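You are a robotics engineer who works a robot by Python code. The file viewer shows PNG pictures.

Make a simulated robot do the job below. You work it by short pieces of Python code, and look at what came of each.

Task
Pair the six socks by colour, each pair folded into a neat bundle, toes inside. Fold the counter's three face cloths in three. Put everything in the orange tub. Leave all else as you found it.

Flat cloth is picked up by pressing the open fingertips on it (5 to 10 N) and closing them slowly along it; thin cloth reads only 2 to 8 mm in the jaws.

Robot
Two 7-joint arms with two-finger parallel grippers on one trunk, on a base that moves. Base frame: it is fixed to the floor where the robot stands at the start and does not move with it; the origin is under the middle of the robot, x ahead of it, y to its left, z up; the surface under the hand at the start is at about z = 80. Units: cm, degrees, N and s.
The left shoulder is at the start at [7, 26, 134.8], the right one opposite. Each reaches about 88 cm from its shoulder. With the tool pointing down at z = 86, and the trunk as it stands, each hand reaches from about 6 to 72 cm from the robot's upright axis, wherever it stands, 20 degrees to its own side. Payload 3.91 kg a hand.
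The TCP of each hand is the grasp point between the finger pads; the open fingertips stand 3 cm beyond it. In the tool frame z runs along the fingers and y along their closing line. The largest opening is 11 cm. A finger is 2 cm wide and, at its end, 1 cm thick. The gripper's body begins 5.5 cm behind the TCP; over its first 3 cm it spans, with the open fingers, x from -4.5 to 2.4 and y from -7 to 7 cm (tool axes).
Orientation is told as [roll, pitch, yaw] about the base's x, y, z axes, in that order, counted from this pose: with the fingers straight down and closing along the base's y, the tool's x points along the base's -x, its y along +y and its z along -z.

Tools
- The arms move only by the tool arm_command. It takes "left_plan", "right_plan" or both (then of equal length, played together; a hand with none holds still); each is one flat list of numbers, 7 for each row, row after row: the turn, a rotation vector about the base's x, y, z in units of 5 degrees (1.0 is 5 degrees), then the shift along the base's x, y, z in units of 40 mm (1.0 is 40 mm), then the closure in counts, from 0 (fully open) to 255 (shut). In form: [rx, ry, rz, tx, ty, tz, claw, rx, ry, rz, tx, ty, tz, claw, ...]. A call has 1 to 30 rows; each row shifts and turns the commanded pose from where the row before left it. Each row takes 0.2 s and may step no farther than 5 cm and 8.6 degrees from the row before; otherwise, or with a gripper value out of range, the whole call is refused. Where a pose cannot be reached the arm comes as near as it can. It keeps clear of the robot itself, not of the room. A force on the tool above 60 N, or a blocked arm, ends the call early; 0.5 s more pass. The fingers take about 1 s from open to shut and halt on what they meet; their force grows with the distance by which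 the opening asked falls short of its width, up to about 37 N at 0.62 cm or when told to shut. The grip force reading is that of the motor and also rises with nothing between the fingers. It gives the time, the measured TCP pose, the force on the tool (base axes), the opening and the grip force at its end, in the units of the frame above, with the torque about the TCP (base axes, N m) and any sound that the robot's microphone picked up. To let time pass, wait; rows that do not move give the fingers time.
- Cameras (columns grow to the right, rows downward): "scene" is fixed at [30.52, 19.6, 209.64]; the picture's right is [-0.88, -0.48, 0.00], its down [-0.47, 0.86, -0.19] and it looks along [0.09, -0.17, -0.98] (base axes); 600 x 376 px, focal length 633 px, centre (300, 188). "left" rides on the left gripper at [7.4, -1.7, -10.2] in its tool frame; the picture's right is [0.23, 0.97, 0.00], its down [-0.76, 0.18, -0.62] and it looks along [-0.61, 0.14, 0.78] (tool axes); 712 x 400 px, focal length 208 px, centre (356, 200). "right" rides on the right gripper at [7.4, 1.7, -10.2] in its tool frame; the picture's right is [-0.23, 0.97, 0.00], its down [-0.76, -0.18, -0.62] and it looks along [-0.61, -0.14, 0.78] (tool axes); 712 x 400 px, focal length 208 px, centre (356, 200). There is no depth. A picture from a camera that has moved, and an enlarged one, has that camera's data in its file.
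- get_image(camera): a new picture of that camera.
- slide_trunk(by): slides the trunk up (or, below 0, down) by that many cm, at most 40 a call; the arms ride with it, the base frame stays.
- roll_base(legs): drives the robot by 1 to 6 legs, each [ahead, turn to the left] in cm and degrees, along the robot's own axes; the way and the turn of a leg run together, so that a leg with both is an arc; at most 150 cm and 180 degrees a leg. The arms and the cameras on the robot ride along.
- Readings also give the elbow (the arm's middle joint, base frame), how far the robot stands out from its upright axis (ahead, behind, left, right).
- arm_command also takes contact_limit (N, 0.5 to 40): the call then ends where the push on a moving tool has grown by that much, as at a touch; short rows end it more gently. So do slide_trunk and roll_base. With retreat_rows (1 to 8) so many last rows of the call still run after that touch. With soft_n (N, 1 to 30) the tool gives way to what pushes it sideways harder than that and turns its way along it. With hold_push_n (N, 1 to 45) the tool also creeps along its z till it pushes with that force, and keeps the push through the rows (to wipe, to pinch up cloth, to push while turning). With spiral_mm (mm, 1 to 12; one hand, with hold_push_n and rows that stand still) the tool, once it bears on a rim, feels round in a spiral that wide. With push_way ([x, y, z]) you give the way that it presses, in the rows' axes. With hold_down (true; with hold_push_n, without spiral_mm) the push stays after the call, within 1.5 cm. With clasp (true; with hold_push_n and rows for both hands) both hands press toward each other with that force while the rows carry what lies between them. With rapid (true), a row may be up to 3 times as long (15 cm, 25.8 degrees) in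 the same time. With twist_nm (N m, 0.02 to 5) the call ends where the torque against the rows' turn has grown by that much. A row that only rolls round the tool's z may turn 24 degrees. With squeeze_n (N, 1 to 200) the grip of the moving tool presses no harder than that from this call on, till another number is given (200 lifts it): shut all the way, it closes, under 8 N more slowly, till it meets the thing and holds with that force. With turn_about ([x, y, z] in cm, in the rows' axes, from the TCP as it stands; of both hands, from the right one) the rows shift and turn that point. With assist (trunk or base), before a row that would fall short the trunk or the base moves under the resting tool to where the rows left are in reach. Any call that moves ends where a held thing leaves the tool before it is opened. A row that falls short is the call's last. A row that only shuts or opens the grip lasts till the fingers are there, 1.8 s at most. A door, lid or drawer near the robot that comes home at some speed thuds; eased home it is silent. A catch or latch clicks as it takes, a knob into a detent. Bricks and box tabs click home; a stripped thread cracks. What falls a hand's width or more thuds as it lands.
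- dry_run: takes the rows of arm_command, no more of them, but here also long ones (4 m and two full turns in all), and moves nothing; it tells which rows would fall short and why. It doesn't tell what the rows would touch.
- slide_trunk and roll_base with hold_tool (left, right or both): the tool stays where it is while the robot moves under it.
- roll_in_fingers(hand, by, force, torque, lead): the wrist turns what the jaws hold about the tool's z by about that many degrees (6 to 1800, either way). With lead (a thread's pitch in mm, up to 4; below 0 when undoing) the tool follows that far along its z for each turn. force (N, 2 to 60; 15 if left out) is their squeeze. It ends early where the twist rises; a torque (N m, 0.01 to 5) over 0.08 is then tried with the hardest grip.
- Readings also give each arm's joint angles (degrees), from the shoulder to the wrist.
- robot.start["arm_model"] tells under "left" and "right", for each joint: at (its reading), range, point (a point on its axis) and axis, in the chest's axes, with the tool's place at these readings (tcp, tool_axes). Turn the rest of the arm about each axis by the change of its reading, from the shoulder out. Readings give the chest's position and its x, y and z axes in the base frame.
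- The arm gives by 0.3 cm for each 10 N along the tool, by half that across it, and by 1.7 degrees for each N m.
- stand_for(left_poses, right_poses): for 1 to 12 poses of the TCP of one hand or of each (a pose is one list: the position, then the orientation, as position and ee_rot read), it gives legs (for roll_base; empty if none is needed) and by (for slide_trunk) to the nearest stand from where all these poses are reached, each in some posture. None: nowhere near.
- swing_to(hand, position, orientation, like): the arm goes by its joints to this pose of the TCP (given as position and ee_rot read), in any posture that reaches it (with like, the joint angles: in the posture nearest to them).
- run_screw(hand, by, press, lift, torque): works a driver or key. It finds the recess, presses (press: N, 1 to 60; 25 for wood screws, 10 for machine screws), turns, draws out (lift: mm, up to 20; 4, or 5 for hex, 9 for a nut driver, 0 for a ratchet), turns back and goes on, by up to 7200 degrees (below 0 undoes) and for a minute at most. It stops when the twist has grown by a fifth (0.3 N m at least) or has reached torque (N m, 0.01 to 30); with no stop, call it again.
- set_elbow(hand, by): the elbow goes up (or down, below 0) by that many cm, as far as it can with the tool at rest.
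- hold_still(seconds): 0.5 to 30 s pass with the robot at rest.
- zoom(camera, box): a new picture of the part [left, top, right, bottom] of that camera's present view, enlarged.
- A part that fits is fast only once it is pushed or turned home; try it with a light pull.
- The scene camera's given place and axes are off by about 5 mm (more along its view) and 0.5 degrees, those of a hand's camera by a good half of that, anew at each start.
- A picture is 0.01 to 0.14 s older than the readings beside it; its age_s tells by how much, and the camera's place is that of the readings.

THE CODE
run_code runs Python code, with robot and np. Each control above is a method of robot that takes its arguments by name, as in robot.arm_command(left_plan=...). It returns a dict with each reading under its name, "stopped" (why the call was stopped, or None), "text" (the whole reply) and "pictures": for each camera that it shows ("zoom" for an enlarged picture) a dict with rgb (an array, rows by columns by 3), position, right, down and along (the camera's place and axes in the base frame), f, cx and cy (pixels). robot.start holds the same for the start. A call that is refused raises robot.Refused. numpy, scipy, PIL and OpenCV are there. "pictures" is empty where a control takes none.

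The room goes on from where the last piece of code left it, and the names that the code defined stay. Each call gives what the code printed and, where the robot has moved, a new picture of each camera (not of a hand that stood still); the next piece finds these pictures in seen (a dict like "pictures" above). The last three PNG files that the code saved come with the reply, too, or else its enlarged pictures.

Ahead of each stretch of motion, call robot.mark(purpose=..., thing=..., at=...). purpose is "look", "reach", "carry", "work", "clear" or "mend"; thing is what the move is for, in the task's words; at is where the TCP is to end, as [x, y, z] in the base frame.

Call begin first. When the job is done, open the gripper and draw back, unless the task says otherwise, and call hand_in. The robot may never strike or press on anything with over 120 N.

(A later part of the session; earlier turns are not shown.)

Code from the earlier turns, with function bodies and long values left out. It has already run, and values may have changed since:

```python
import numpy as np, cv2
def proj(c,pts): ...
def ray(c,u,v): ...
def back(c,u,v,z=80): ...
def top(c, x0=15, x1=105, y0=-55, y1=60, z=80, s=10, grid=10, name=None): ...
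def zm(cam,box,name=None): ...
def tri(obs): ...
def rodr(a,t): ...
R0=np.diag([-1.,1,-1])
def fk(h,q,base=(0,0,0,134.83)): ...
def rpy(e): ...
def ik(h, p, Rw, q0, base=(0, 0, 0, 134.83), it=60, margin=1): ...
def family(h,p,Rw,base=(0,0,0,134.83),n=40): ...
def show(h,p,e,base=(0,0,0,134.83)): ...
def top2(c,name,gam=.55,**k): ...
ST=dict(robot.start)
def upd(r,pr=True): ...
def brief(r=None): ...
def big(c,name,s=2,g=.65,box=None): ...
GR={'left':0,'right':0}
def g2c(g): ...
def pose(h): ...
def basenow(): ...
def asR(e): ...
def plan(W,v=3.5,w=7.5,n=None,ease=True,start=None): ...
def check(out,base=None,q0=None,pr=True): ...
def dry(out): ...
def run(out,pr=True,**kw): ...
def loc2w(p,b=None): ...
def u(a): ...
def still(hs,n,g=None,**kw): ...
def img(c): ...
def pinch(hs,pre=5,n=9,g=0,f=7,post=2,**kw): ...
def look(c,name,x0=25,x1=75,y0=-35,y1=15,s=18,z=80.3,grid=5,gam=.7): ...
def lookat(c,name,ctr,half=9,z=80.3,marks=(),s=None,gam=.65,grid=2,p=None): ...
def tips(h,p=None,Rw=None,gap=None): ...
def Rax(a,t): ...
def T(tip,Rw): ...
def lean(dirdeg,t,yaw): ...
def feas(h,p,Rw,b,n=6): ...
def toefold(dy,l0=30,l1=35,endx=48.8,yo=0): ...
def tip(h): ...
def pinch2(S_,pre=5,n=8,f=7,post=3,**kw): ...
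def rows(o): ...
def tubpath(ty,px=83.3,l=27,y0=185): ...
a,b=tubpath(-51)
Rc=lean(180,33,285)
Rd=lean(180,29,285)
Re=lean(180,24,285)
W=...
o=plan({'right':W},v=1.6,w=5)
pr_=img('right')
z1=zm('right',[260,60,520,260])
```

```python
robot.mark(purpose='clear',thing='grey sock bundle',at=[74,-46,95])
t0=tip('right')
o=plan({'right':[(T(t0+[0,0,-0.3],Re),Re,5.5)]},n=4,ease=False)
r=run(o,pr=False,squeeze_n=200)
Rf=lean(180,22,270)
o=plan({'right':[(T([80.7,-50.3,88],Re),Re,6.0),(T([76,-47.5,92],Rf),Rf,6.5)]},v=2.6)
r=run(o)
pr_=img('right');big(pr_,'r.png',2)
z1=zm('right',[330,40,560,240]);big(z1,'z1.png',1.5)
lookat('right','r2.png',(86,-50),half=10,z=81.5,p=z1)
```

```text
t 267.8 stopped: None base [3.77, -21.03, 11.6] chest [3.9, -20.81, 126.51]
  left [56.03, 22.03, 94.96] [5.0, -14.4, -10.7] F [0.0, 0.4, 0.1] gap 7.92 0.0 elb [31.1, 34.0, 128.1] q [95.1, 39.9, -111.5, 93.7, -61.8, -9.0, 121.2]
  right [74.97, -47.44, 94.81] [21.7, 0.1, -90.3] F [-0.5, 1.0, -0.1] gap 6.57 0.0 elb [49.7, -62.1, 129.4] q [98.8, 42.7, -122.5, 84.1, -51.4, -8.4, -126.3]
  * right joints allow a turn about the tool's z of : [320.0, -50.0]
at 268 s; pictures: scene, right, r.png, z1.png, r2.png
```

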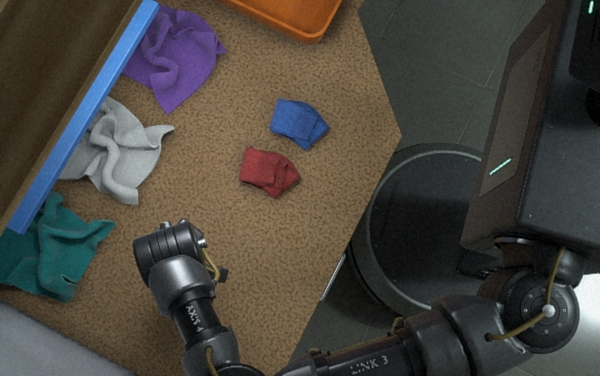

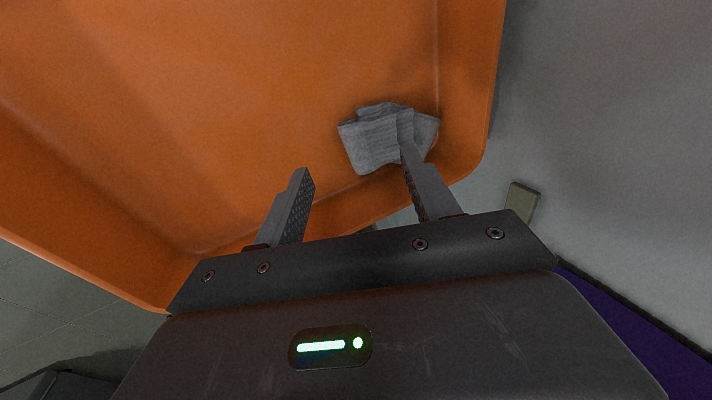

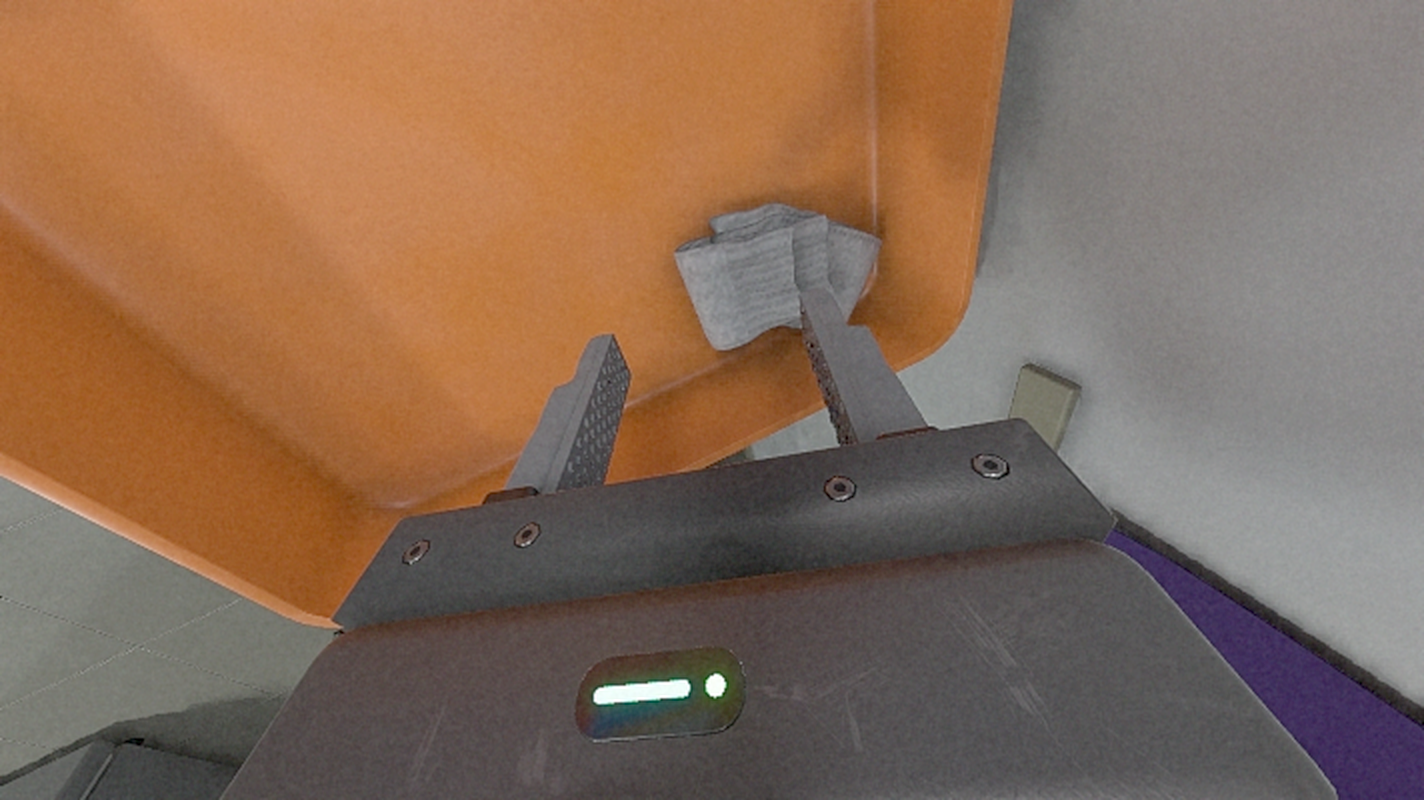

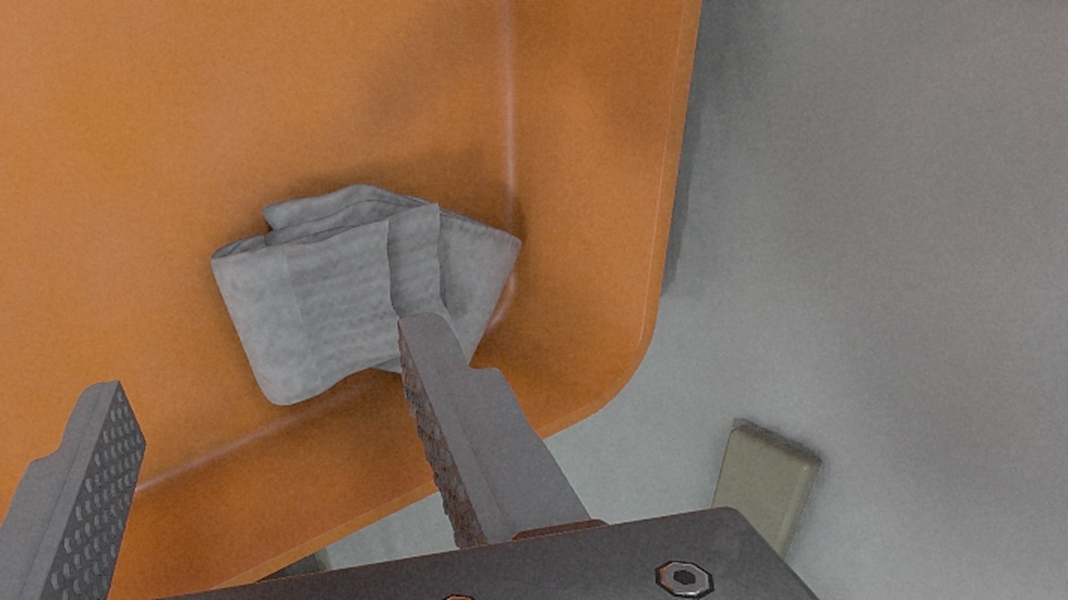

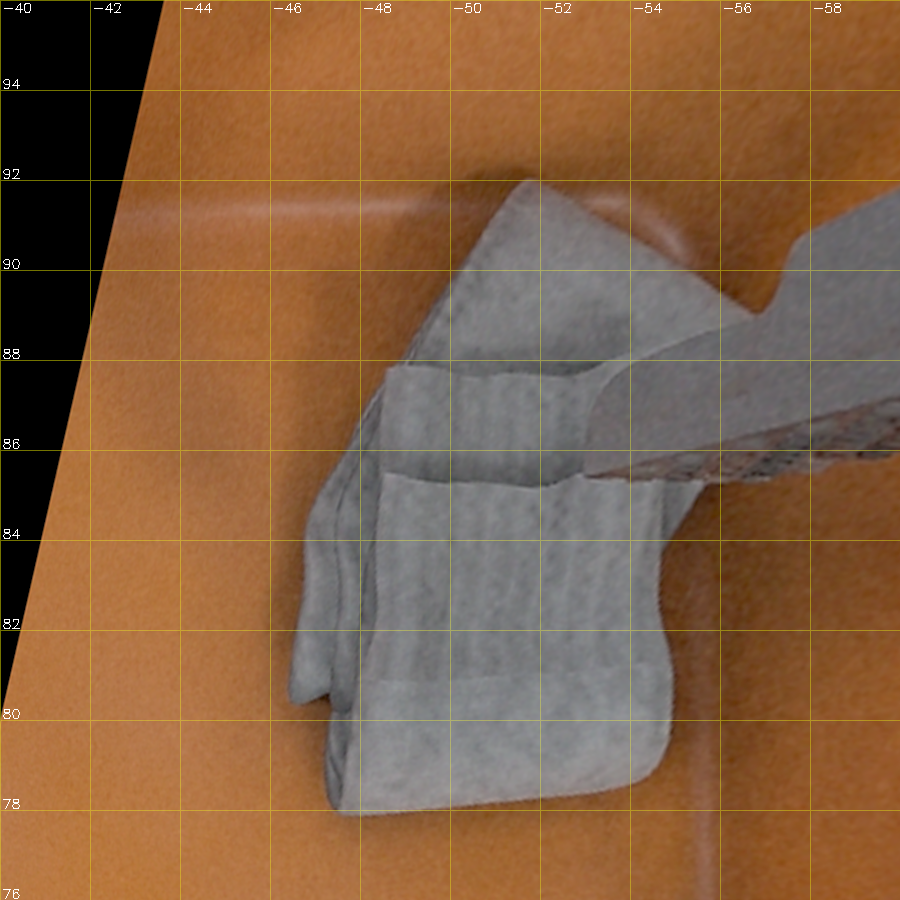

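```python
nb=19
Rk=lean(nb,8,90+nb)
tgb=np.array([52.9,-13.9,86.5])
robot.mark(purpose='reach',thing='blue sock bundle',at=[float(x) for x in T([52.9,-13.9,81],Rk)])
Rm=lean(180,6,175)
o=plan({'right':[(T([61,-29,93],Rm),Rm,6.5),(T(tgb+[0.5,-1.5,2],lean(nb,6,120)),lean(nb,6,120),6.5),(T(tgb,Rk),Rk,6.5)]},w=8)
check(o);dry(o)
r=run(o)
pr_=img('right')
big(pr_,'r.png',2)
z1=zm('right',[260,70,480,250]);big(z1,'z1.png',1.5)
lookat('right','r2.png',(51,-14),half=10,z=81.5,marks=tips('right',T([52.9,-13.9,81],Rk),Rk,6.5),p=pr_)
```

```text
right rows 22 maxerr 0.01 elbow max [ 54. -35. 129.] min [ 50. -62. 120.] wrist max [ 66. -13. 123.] end q [ 81.   1. -98.  75. -83.   1.  66.]
dry: every row is in reach
t 272.7 stopped: None base [3.77, -21.03, 11.6] chest [3.89, -20.8, 126.53]
  left [56.02, 22.03, 94.97] [5.0, -14.4, -10.7] F [0.2, 0.0, 0.0] gap 7.92 0.2 elb [31.1, 34.0, 128.1] q [95.1, 39.9, -111.5, 93.7, -61.8, -9.0, 121.2]
  right [53.19, -13.71, 89.4] [8.0, -0.2, 109.1] F [-0.1, 0.4, -0.3] gap 6.57 0.0 elb [52.4, -34.1, 124.8] q [89.1, -0.4, -113.0, 79.2, -69.4, 11.1, 72.8]
  * right joints allow a turn about the tool's z of : [100.0, -260.0]
at 273 s; pictures: scene, right, r.png, z1.png, r2.png
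```

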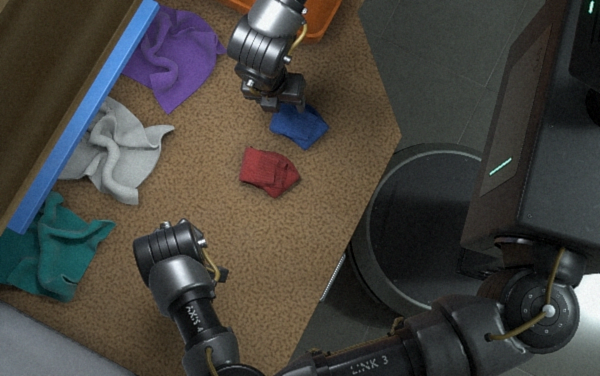

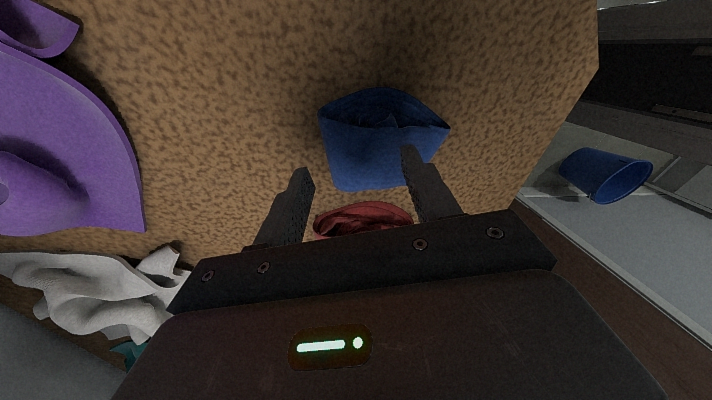

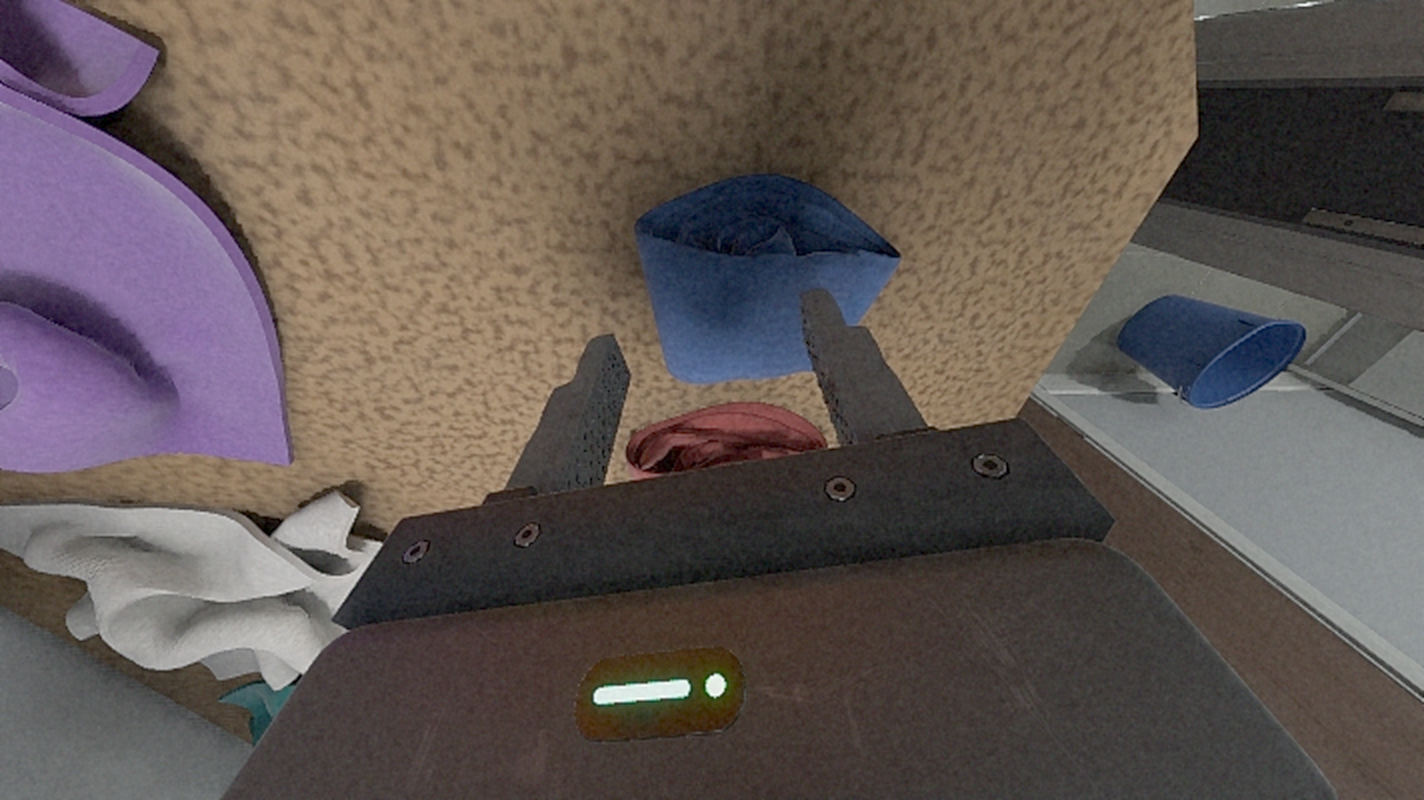

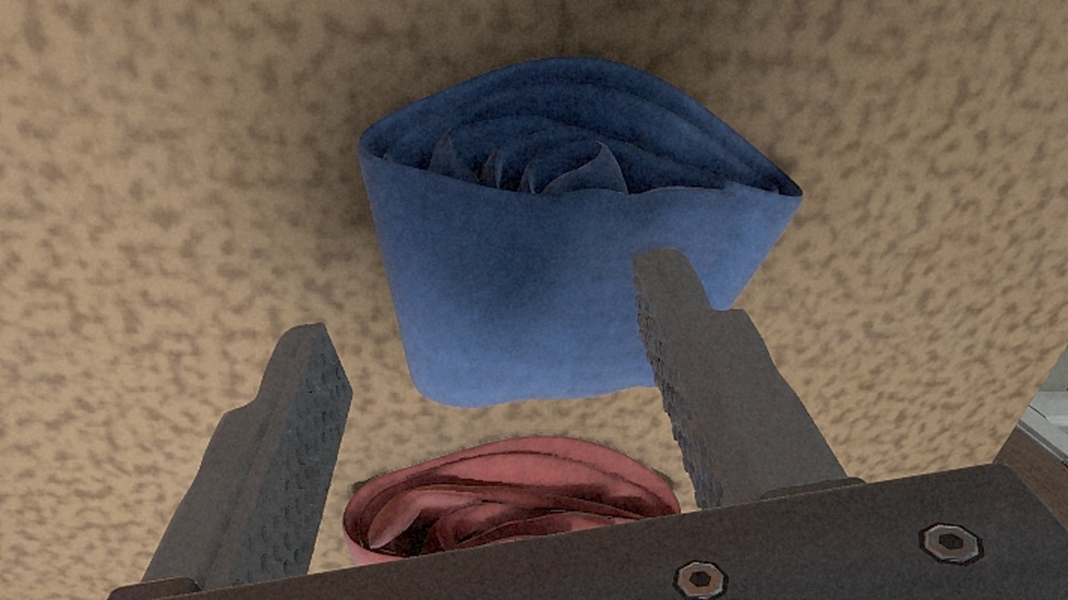

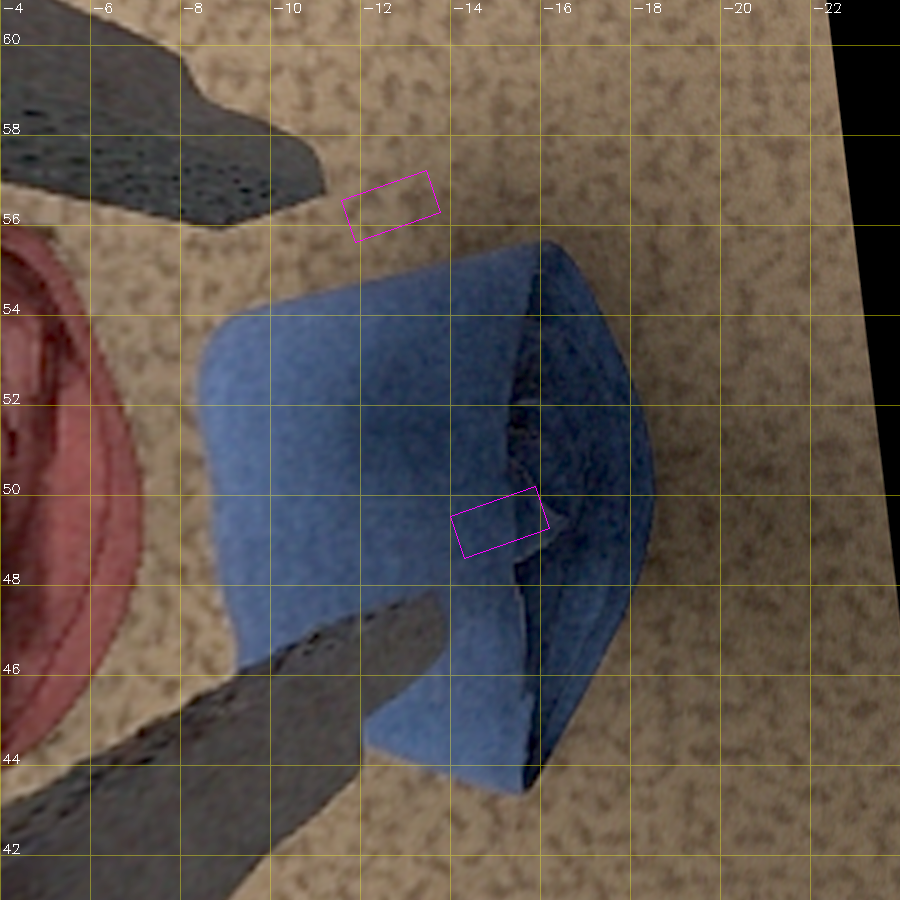

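```python
def loop_pinch(nb,g0=6.5,g1=2.0):
    d_=u(nb+180)
    n=7;pre=3
    cs=np.r_[np.full(pre,GR['right']),np.linspace(GR['right'],g2c(g1),n+1)[1:].round()]
    A=np.zeros((len(cs),7));A[:,6]=cs
    s_=(g0-g1)/2+0.15
    A[pre:,3:6]=np.array([d_[0]*s_,d_[1]*s_,0.2])/n/4
    r=upd(robot.arm_command(right_plan=[float(x) for x in A.ravel()],hold_push_n=5,push_way=[0,0,-1]));GR['right']=cs[-1]
    if r['stopped']: return r
    A=np.zeros((4,7));A[:,6]=255;A[:3,3:6]=np.array([d_[0]*.4,d_[1]*.4,0.05])/3/4
    r=upd(robot.arm_command(right_plan=[float(x) for x in A.ravel()],squeeze_n=10));GR['right']=255
    return r
nb=12
Rk=lean(nb,8,90+nb)
o=plan({'right':[(T([52.8,-13.1,85.2],Rk),Rk,6.5),(T([52.8,-13.1,81.8],Rk),Rk,6.5)]},v=2)
r=run(o,pr=False)
r=loop_pinch(nb)
print(tip('right'))
z1=zm('right',[260,80,480,260]);big(z1,'z1.png',1.5,g=.5)
z2=zm('scene',[250,70,350,160]);big(z2,'z2.png',1.5)
```

```text
t 276.5 stopped: None base [3.77, -21.03, 11.6] chest [3.88, -20.78, 126.54]
  left [56.01, 22.06, 94.95] [5.0, -14.4, -10.7] F [0.1, 0.0, 0.0] gap 7.92 0.0 elb [31.1, 34.0, 128.1] q [95.0, 39.9, -111.5, 93.7, -61.8, -9.0, 121.2]
  right [50.99, -13.53, 84.33] [8.0, -0.2, 102.1] F [2.0, 1.4, 3.7] gap 1.83 3.5 elb [51.9, -34.1, 120.4] q [82.5, -0.5, -112.9, 78.5, -67.5, 5.0, 79.4]
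  * right joints allow a turn about the tool's z of : [100.0, -270.0]
t 277.9 stopped: None base [3.77, -21.03, 11.6] chest [3.88, -20.78, 126.53]
  left [56.01, 22.05, 94.96] [5.0, -14.4, -10.7] F [0.1, 0.2, 0.0] gap 7.92 0.1 elb [31.1, 34.0, 128.1] q [95.0, 39.9, -111.5, 93.7, -61.8, -9.0, 121.2]
  right [50.54, -13.64, 84.4] [7.9, -0.2, 102.1] F [2.0, 1.4, 3.4] gap 1.38 7.3 elb [52.0, -34.4, 120.4] q [82.5, -0.1, -112.6, 79.9, -67.6, 4.3, 80.4]
  * right joints allow a turn about the tool's z of : [100.0, -270.0]
[ 50.1346528  -13.71629066  81.42848971]
at 278 s; pictures: scene, right, z1.png, z2.png
```

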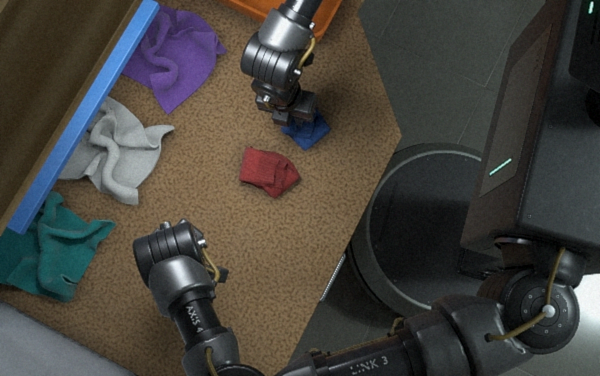

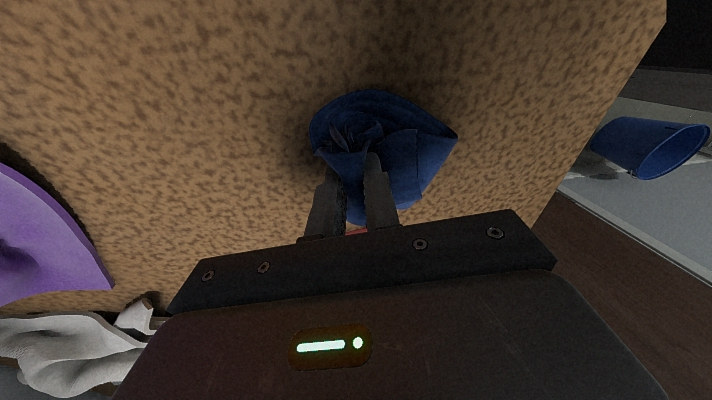

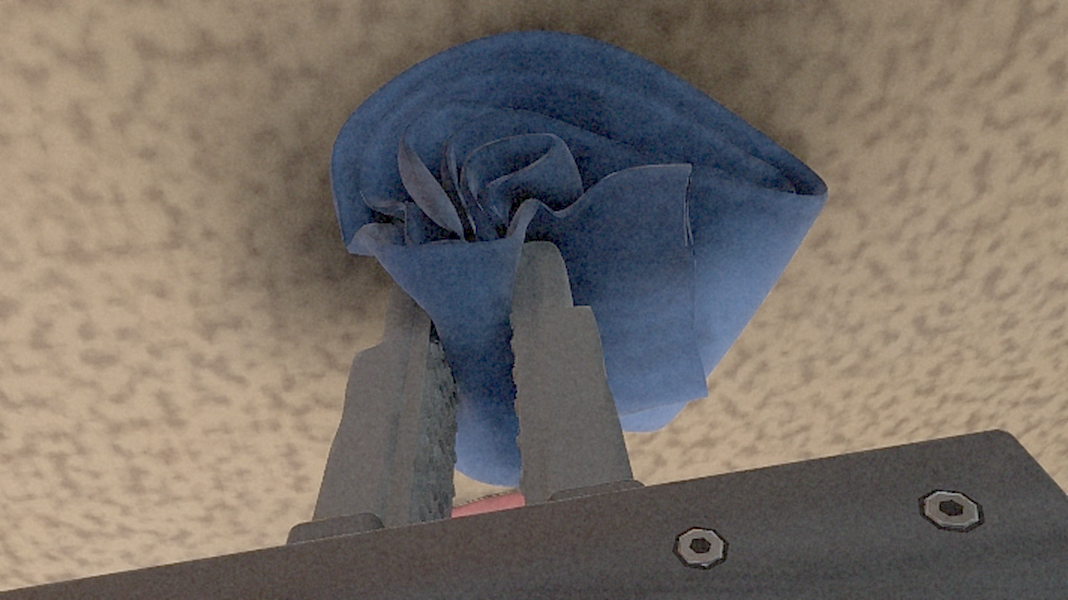

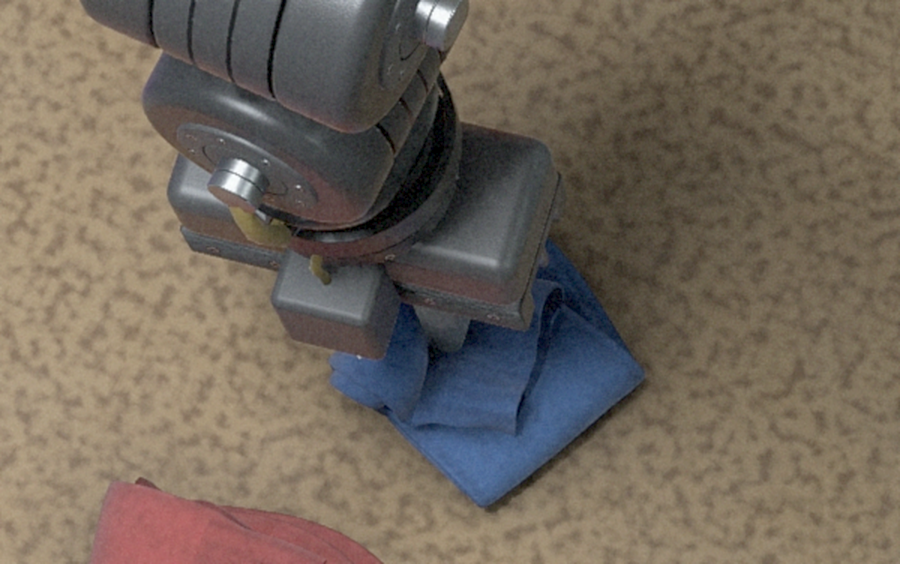

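```python
ty=-42.7
robot.mark(purpose='carry',thing='blue sock bundle',at=[81.5,ty,85.3])
R1=lean(nb,4,106);R2=lean(180,4,135);R3=lean(180,16,185);R4=lean(180,27,240);Rc=lean(180,33,280)
W=[(T([48.8,-14.3,87],R1),R1),(T([51,-20,96.5],R2),R2),(T([62,-33,97.3],R3),R3),(T([77,-40.5,93],R4),R4),(T([89.3,ty,91.3],Rc),Rc)]
o=plan({'right':W},v=3.2,w=8)
check(o);dry(o)
pp,rr,gg=o['right']
for p,q in zip(pp,rr):
    Rt=q.as_matrix()@R0
    print((p+Rt[:,2]*3).round(1),(p-Rt[:,2]*31).round(0))
```

```text
right rows 26 maxerr 0.0 elbow max [ 54. -34. 135.] min [ 51. -57. 120.] wrist max [ 73. -13. 126.] end q [  95.   22. -142.   53.  -30.    4. -132.]
dry: every row is in reach
[ 50.1 -13.7  81.4] [ 55. -13. 115.]
[ 49.7 -13.7  82.7] [ 54. -13. 116.]
[ 49.  -14.   85.1] [ 52. -13. 119.]
[ 48.9 -14.5  88. ] [ 51. -14. 122.]
[ 49.2 -15.7  91.2] [ 50. -15. 125.]
[ 49.9 -17.4  94.2] [ 49. -17. 128.]
[ 50.6 -19.2  96.2] [ 49. -19. 130.]
[ 51.5 -21.   96.6] [ 49. -21. 130.]
[ 52.7 -23.   96.8] [ 49. -22. 131.]
[ 54.3 -25.2  97. ] [ 49. -24. 131.]
[ 56.2 -27.5  97.1] [ 50. -27. 131.]
[ 58.1 -29.6  97.2] [ 51. -29. 130.]
[ 60.1 -31.5  97.3] [ 52. -31. 130.]
[ 62.1 -33.   97.3] [ 53. -33. 130.]
[ 64.  -34.4  97.1] [ 54. -34. 130.]
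[ 66.  -35.7  96.6] [ 55. -35. 129.]
[ 68.  -36.9  96. ] [ 56. -36. 128.]
[ 70.2 -38.   95.1] [ 57. -37. 127.]
[ 72.4 -39.   94.3] [ 59. -38. 125.]
[ 74.6 -39.8  93.6] [ 60. -39. 124.]
[ 76.8 -40.5  93. ] [ 61. -40. 123.]
[ 79.1 -41.1  92.6] [ 63. -41. 123.]
[ 81.4 -41.6  92.2] [ 65. -41. 122.]
[ 83.8 -42.1  91.9] [ 67. -42. 121.]
[ 86.3 -42.4  91.6] [ 68. -42. 121.]
[ 88.3 -42.6  91.4] [ 70. -43. 120.]
[ 89.3 -42.7  91.3] [ 71. -43. 120.]
at 278 s; pictures: scene
```

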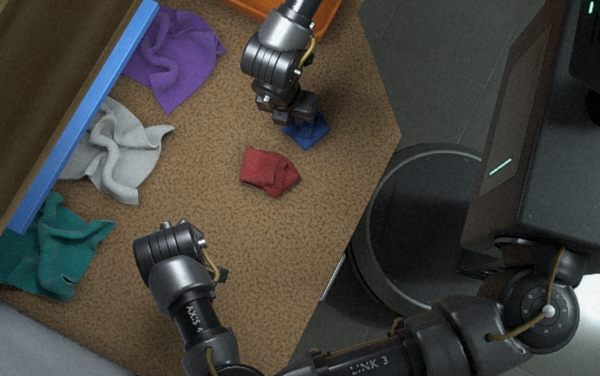

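```python
r=run(o)
pr_=img('right');big(pr_,'r.png',2)
z1=zm('right',[240,60,460,240]);big(z1,'z1.png',1.5,g=.5)
lookat('right','r2.png',(86,-45),half=11,z=81.5,p=pr_)
```

```text
t 284.1 stopped: None base [3.77, -21.03, 11.6] chest [3.88, -20.8, 126.35]
  left [56.01, 22.03, 94.98] [5.0, -14.4, -10.7] F [-0.1, 0.5, -0.1] gap 7.92 0.1 elb [31.1, 34.0, 128.1] q [95.3, 40.0, -111.4, 93.8, -62.0, -8.9, 121.3]
  right [87.61, -42.7, 93.73] [32.8, -5.0, -81.7] F [-0.5, 1.3, -0.2] gap 1.11 10.0 elb [53.4, -51.5, 125.5] q [91.7, 25.7, -127.5, 51.9, -36.8, -0.9, -141.5]
  * right joints allow a turn about the tool's z of : [360.0, -40.0]
at 284 s; pictures: scene, right, r.png, z1.png, r2.png
```

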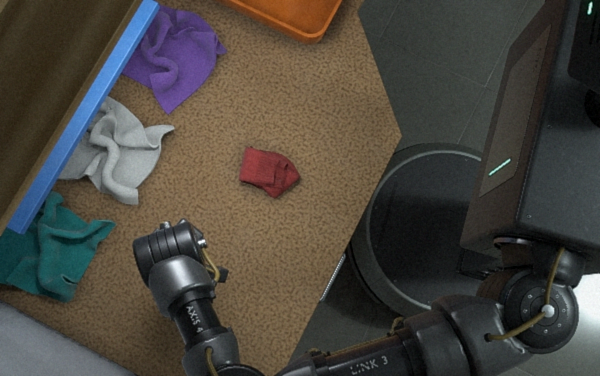

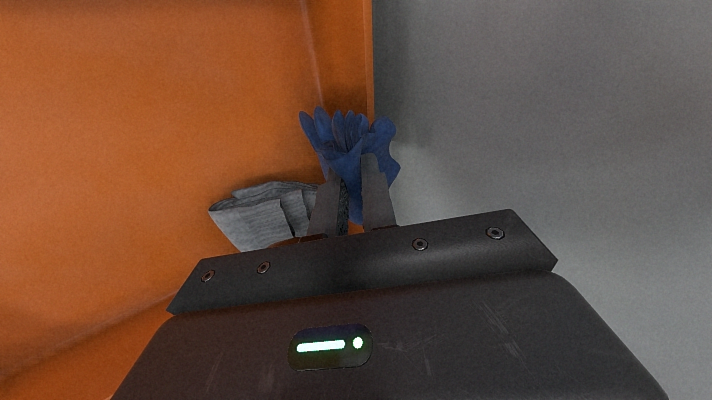

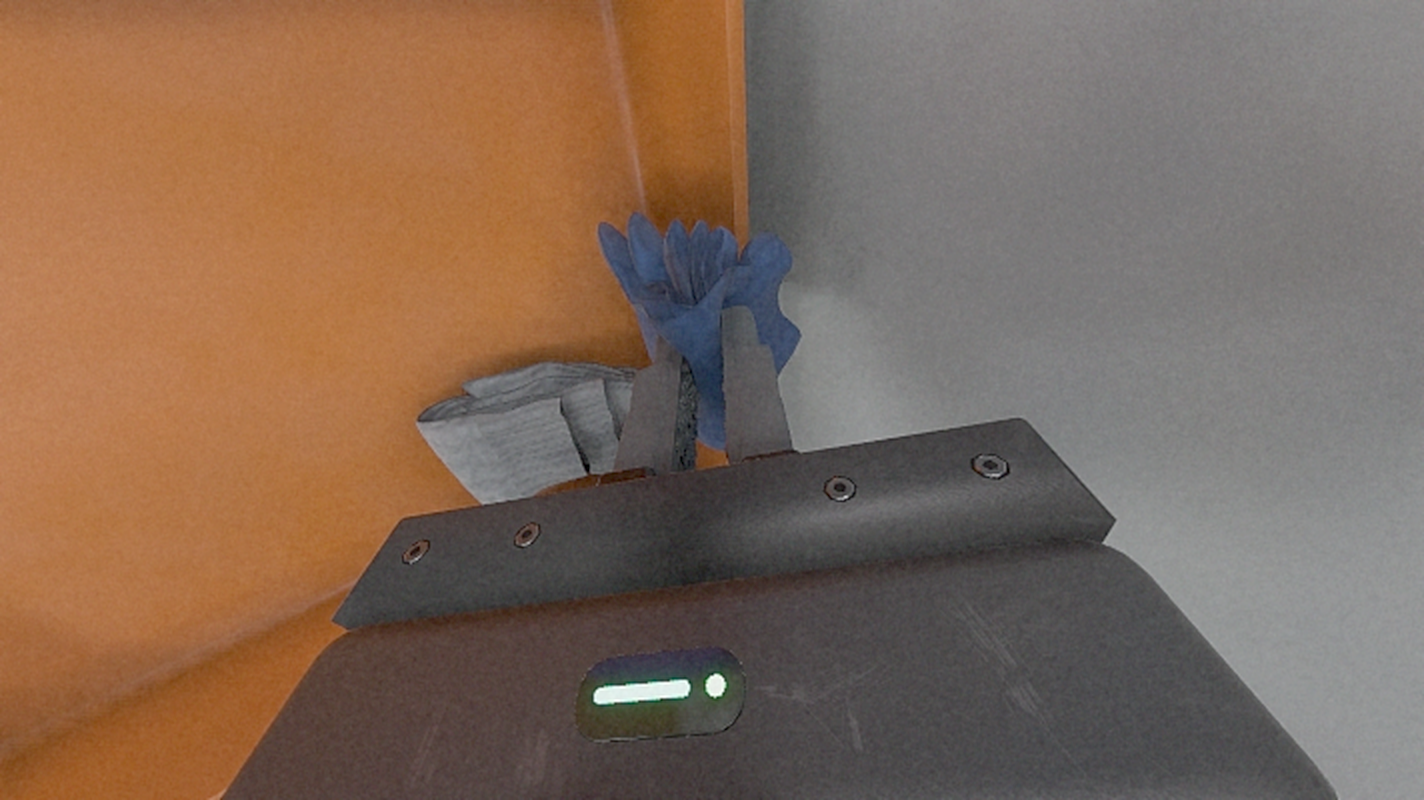

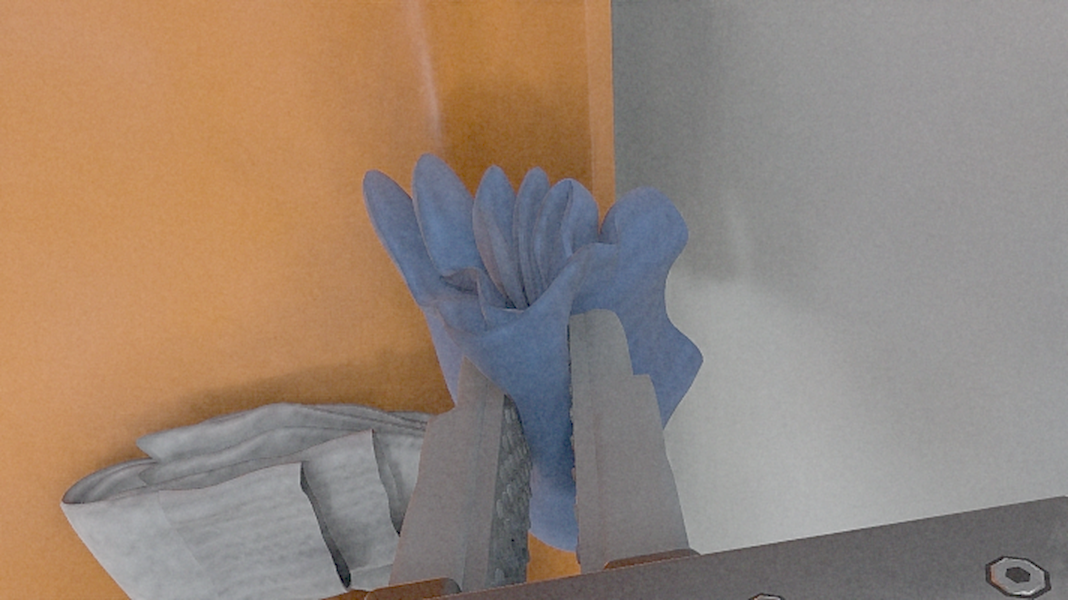

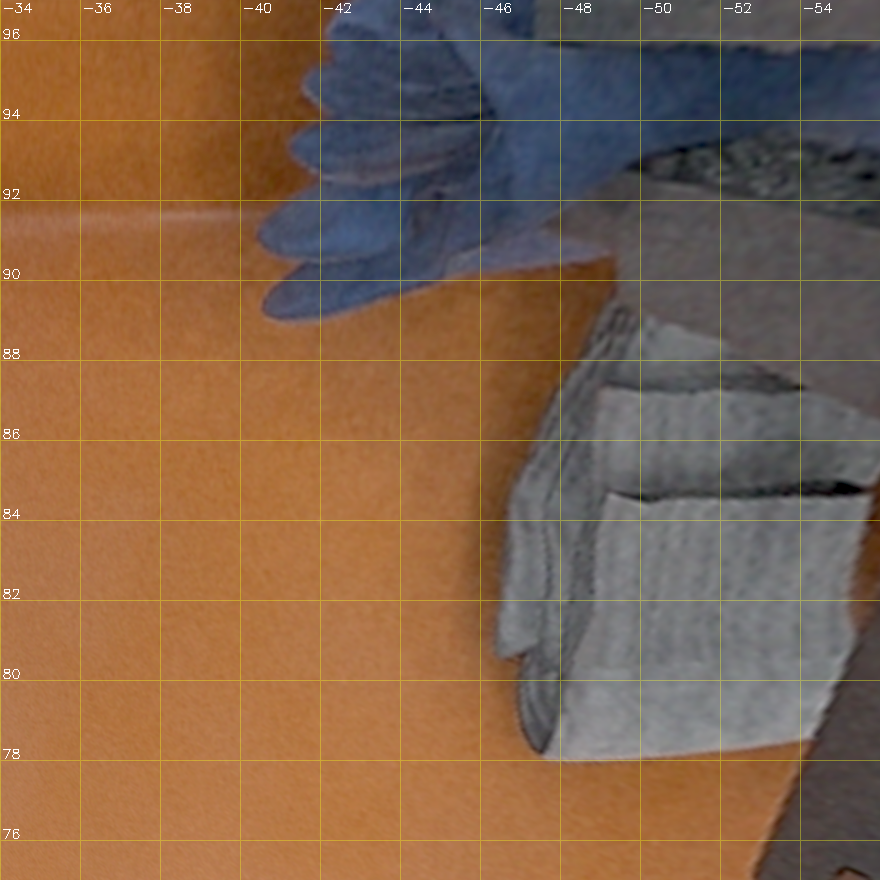

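```python
Rd=lean(180,29,280);Re=lean(180,24,280)
W=[(T([88,ty,88.8],Rc),Rc),(T([86.2,ty,86.6],Rc),Rc),(T([84.1,ty,84.5],Rd),Rd),(T([83.1,ty,82.7],Re),Re)]
o=plan({'right':W},v=1.6,w=5)
r=run(o)
z1=zm('right',[260,60,520,260]);big(z1,'z1.png',1.5,g=.5)
lookat('right','r2.png',(86,-44),half=10,z=81.5,p=z1)
```

```text
t 286.3 stopped: None base [3.77, -21.03, 11.6] chest [3.9, -20.78, 126.62]
  left [56.03, 22.05, 94.95] [5.0, -14.4, -10.7] F [0.0, 0.5, 0.1] gap 7.92 0.1 elb [31.1, 34.0, 128.2] q [95.0, 39.9, -111.5, 93.7, -61.7, -9.1, 121.1]
  right [81.85, -42.7, 85.41] [23.7, -4.3, -80.9] F [-0.7, 0.8, 0.5] gap 1.11 10.0 elb [52.9, -52.1, 121.4] q [84.3, 26.5, -123.9, 54.0, -40.1, -1.8, -142.2]
  * right joints allow a turn about the tool's z of : [360.0, -40.0]
at 286 s; pictures: scene, right, z1.png, r2.png
```

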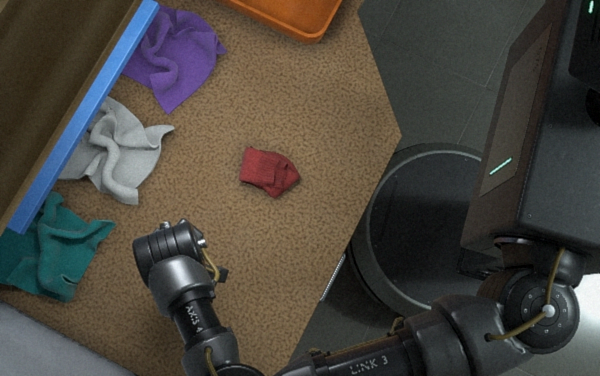

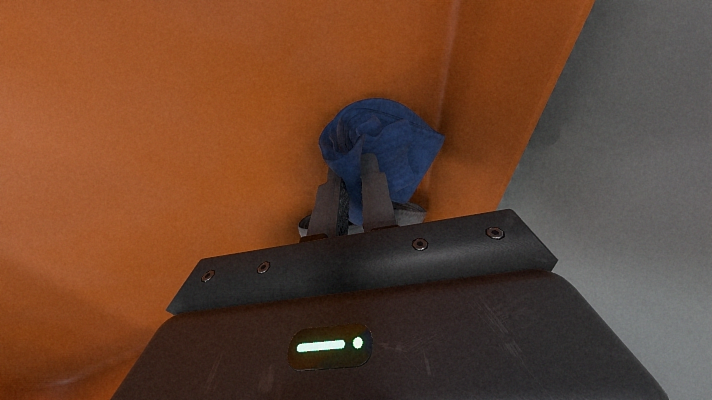

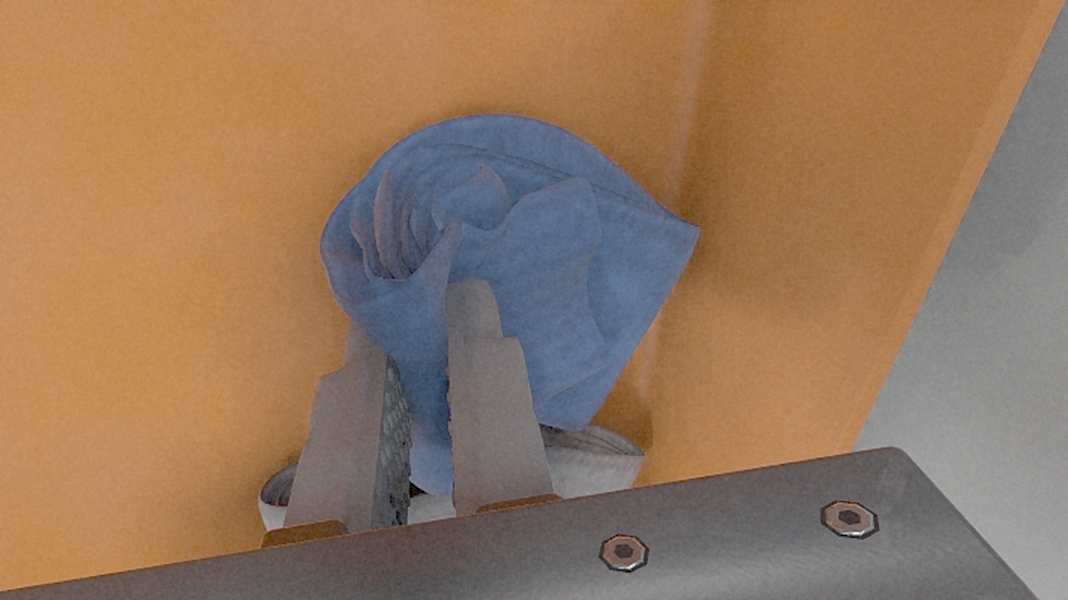

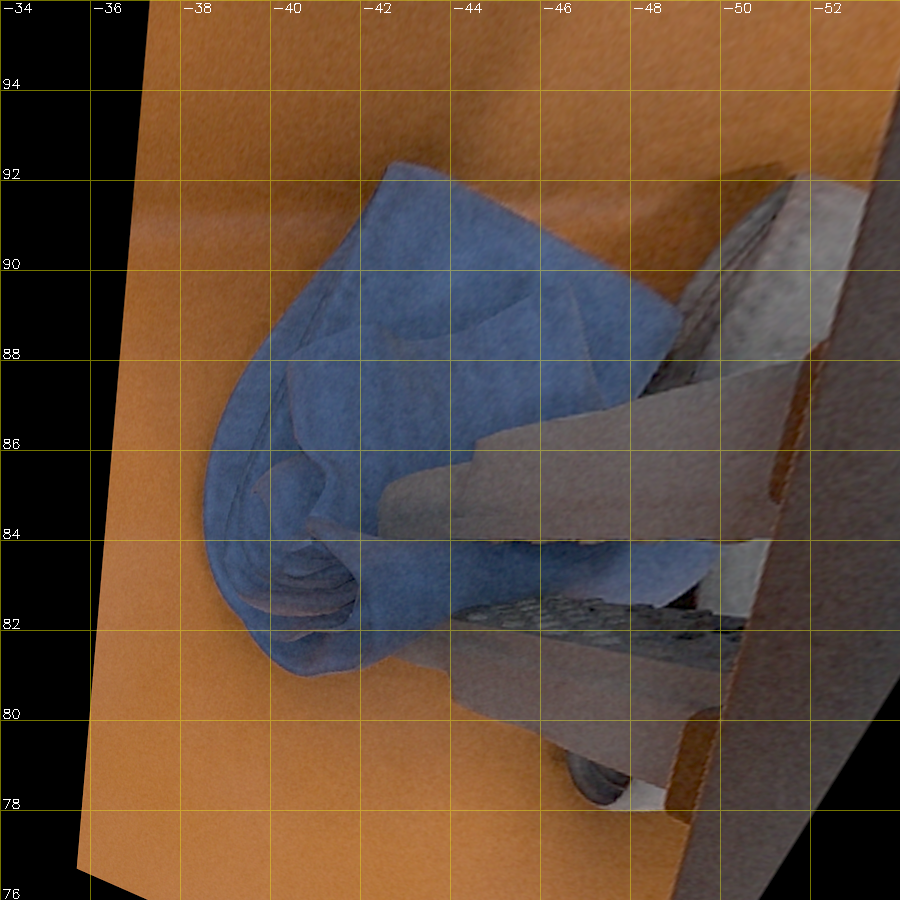

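```python
robot.mark(purpose='clear',thing='blue sock bundle',at=[75,-39,95])
t0=tip('right')
o=plan({'right':[(T(t0+[0,0,-0.3],Re),Re,5.5)]},n=4,ease=False)
r=run(o,pr=False,squeeze_n=200)
Rf=lean(180,22,265)
o=plan({'right':[(T([81.5,ty,88],Re),Re,6.0),(T([76.5,-39.5,92],Rf),Rf,6.5)]},v=2.6)
r=run(o)
z1=zm('right',[320,40,560,240]);big(z1,'z1.png',1.5,g=.55)
lookat('right','r2.png',(86,-46),half=11,z=81.5,p=z1)
nb=15;Rk=lean(nb,8,90+nb);tgr=np.array([53.6,-1.4,86.5])
Rm=lean(180,6,175)
o=plan({'right':[(T([61,-21,93],Rm),Rm,6.5),(T(tgr+[0.5,-1.5,2],lean(nb,6,117)),lean(nb,6,117),6.5),(T(tgr,Rk),Rk,6.5),(T(tgr+[0,0,-5],Rk),Rk,6.5),(T(tgr+[-2.7,-.7,-5],Rk),Rk,6.5)]},w=8)
check(o);dry(o)
zs=zm('scene',[220,125,320,215]);lookat('scene','s2.png',(50,-1),half=9,z=82,p=zs)
```

```text
t 289.4 stopped: None base [3.77, -21.03, 11.6] chest [3.9, -20.8, 126.62]
  left [56.03, 22.03, 94.96] [5.0, -14.4, -10.7] F [-0.2, 0.0, 0.3] gap 7.92 0.1 elb [31.1, 34.0, 128.2] q [95.0, 39.9, -111.5, 93.7, -61.7, -9.1, 121.1]
  right [75.34, -39.51, 94.75] [22.1, 2.1, -94.7] F [-0.3, 1.2, 0.1] gap 6.6 0.1 elb [52.0, -56.8, 128.2] q [95.2, 34.3, -116.0, 81.7, -56.4, -11.6, -115.6]
  * right joints allow a turn about the tool's z of : [300.0, -70.0]
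right rows 25 maxerr 1.25 elbow max [ 54. -22. 128.] min [ 45. -57. 118.] wrist max [ 67.  -1. 123.] end q [  77.  -22. -109.   40.  -75.    9.   61.]
dry: right hand would fall short: row 22, 23 (row 22: joint 2 at its end (1 is at the shoulder); short by 0.8 cm and 3.0 degrees; another posture of the arm reaches the last pose; with assist the robot looks for a place from which the rows are in reach)
at 289 s; pictures: scene, right, z1.png, r2.png, s2.png
```

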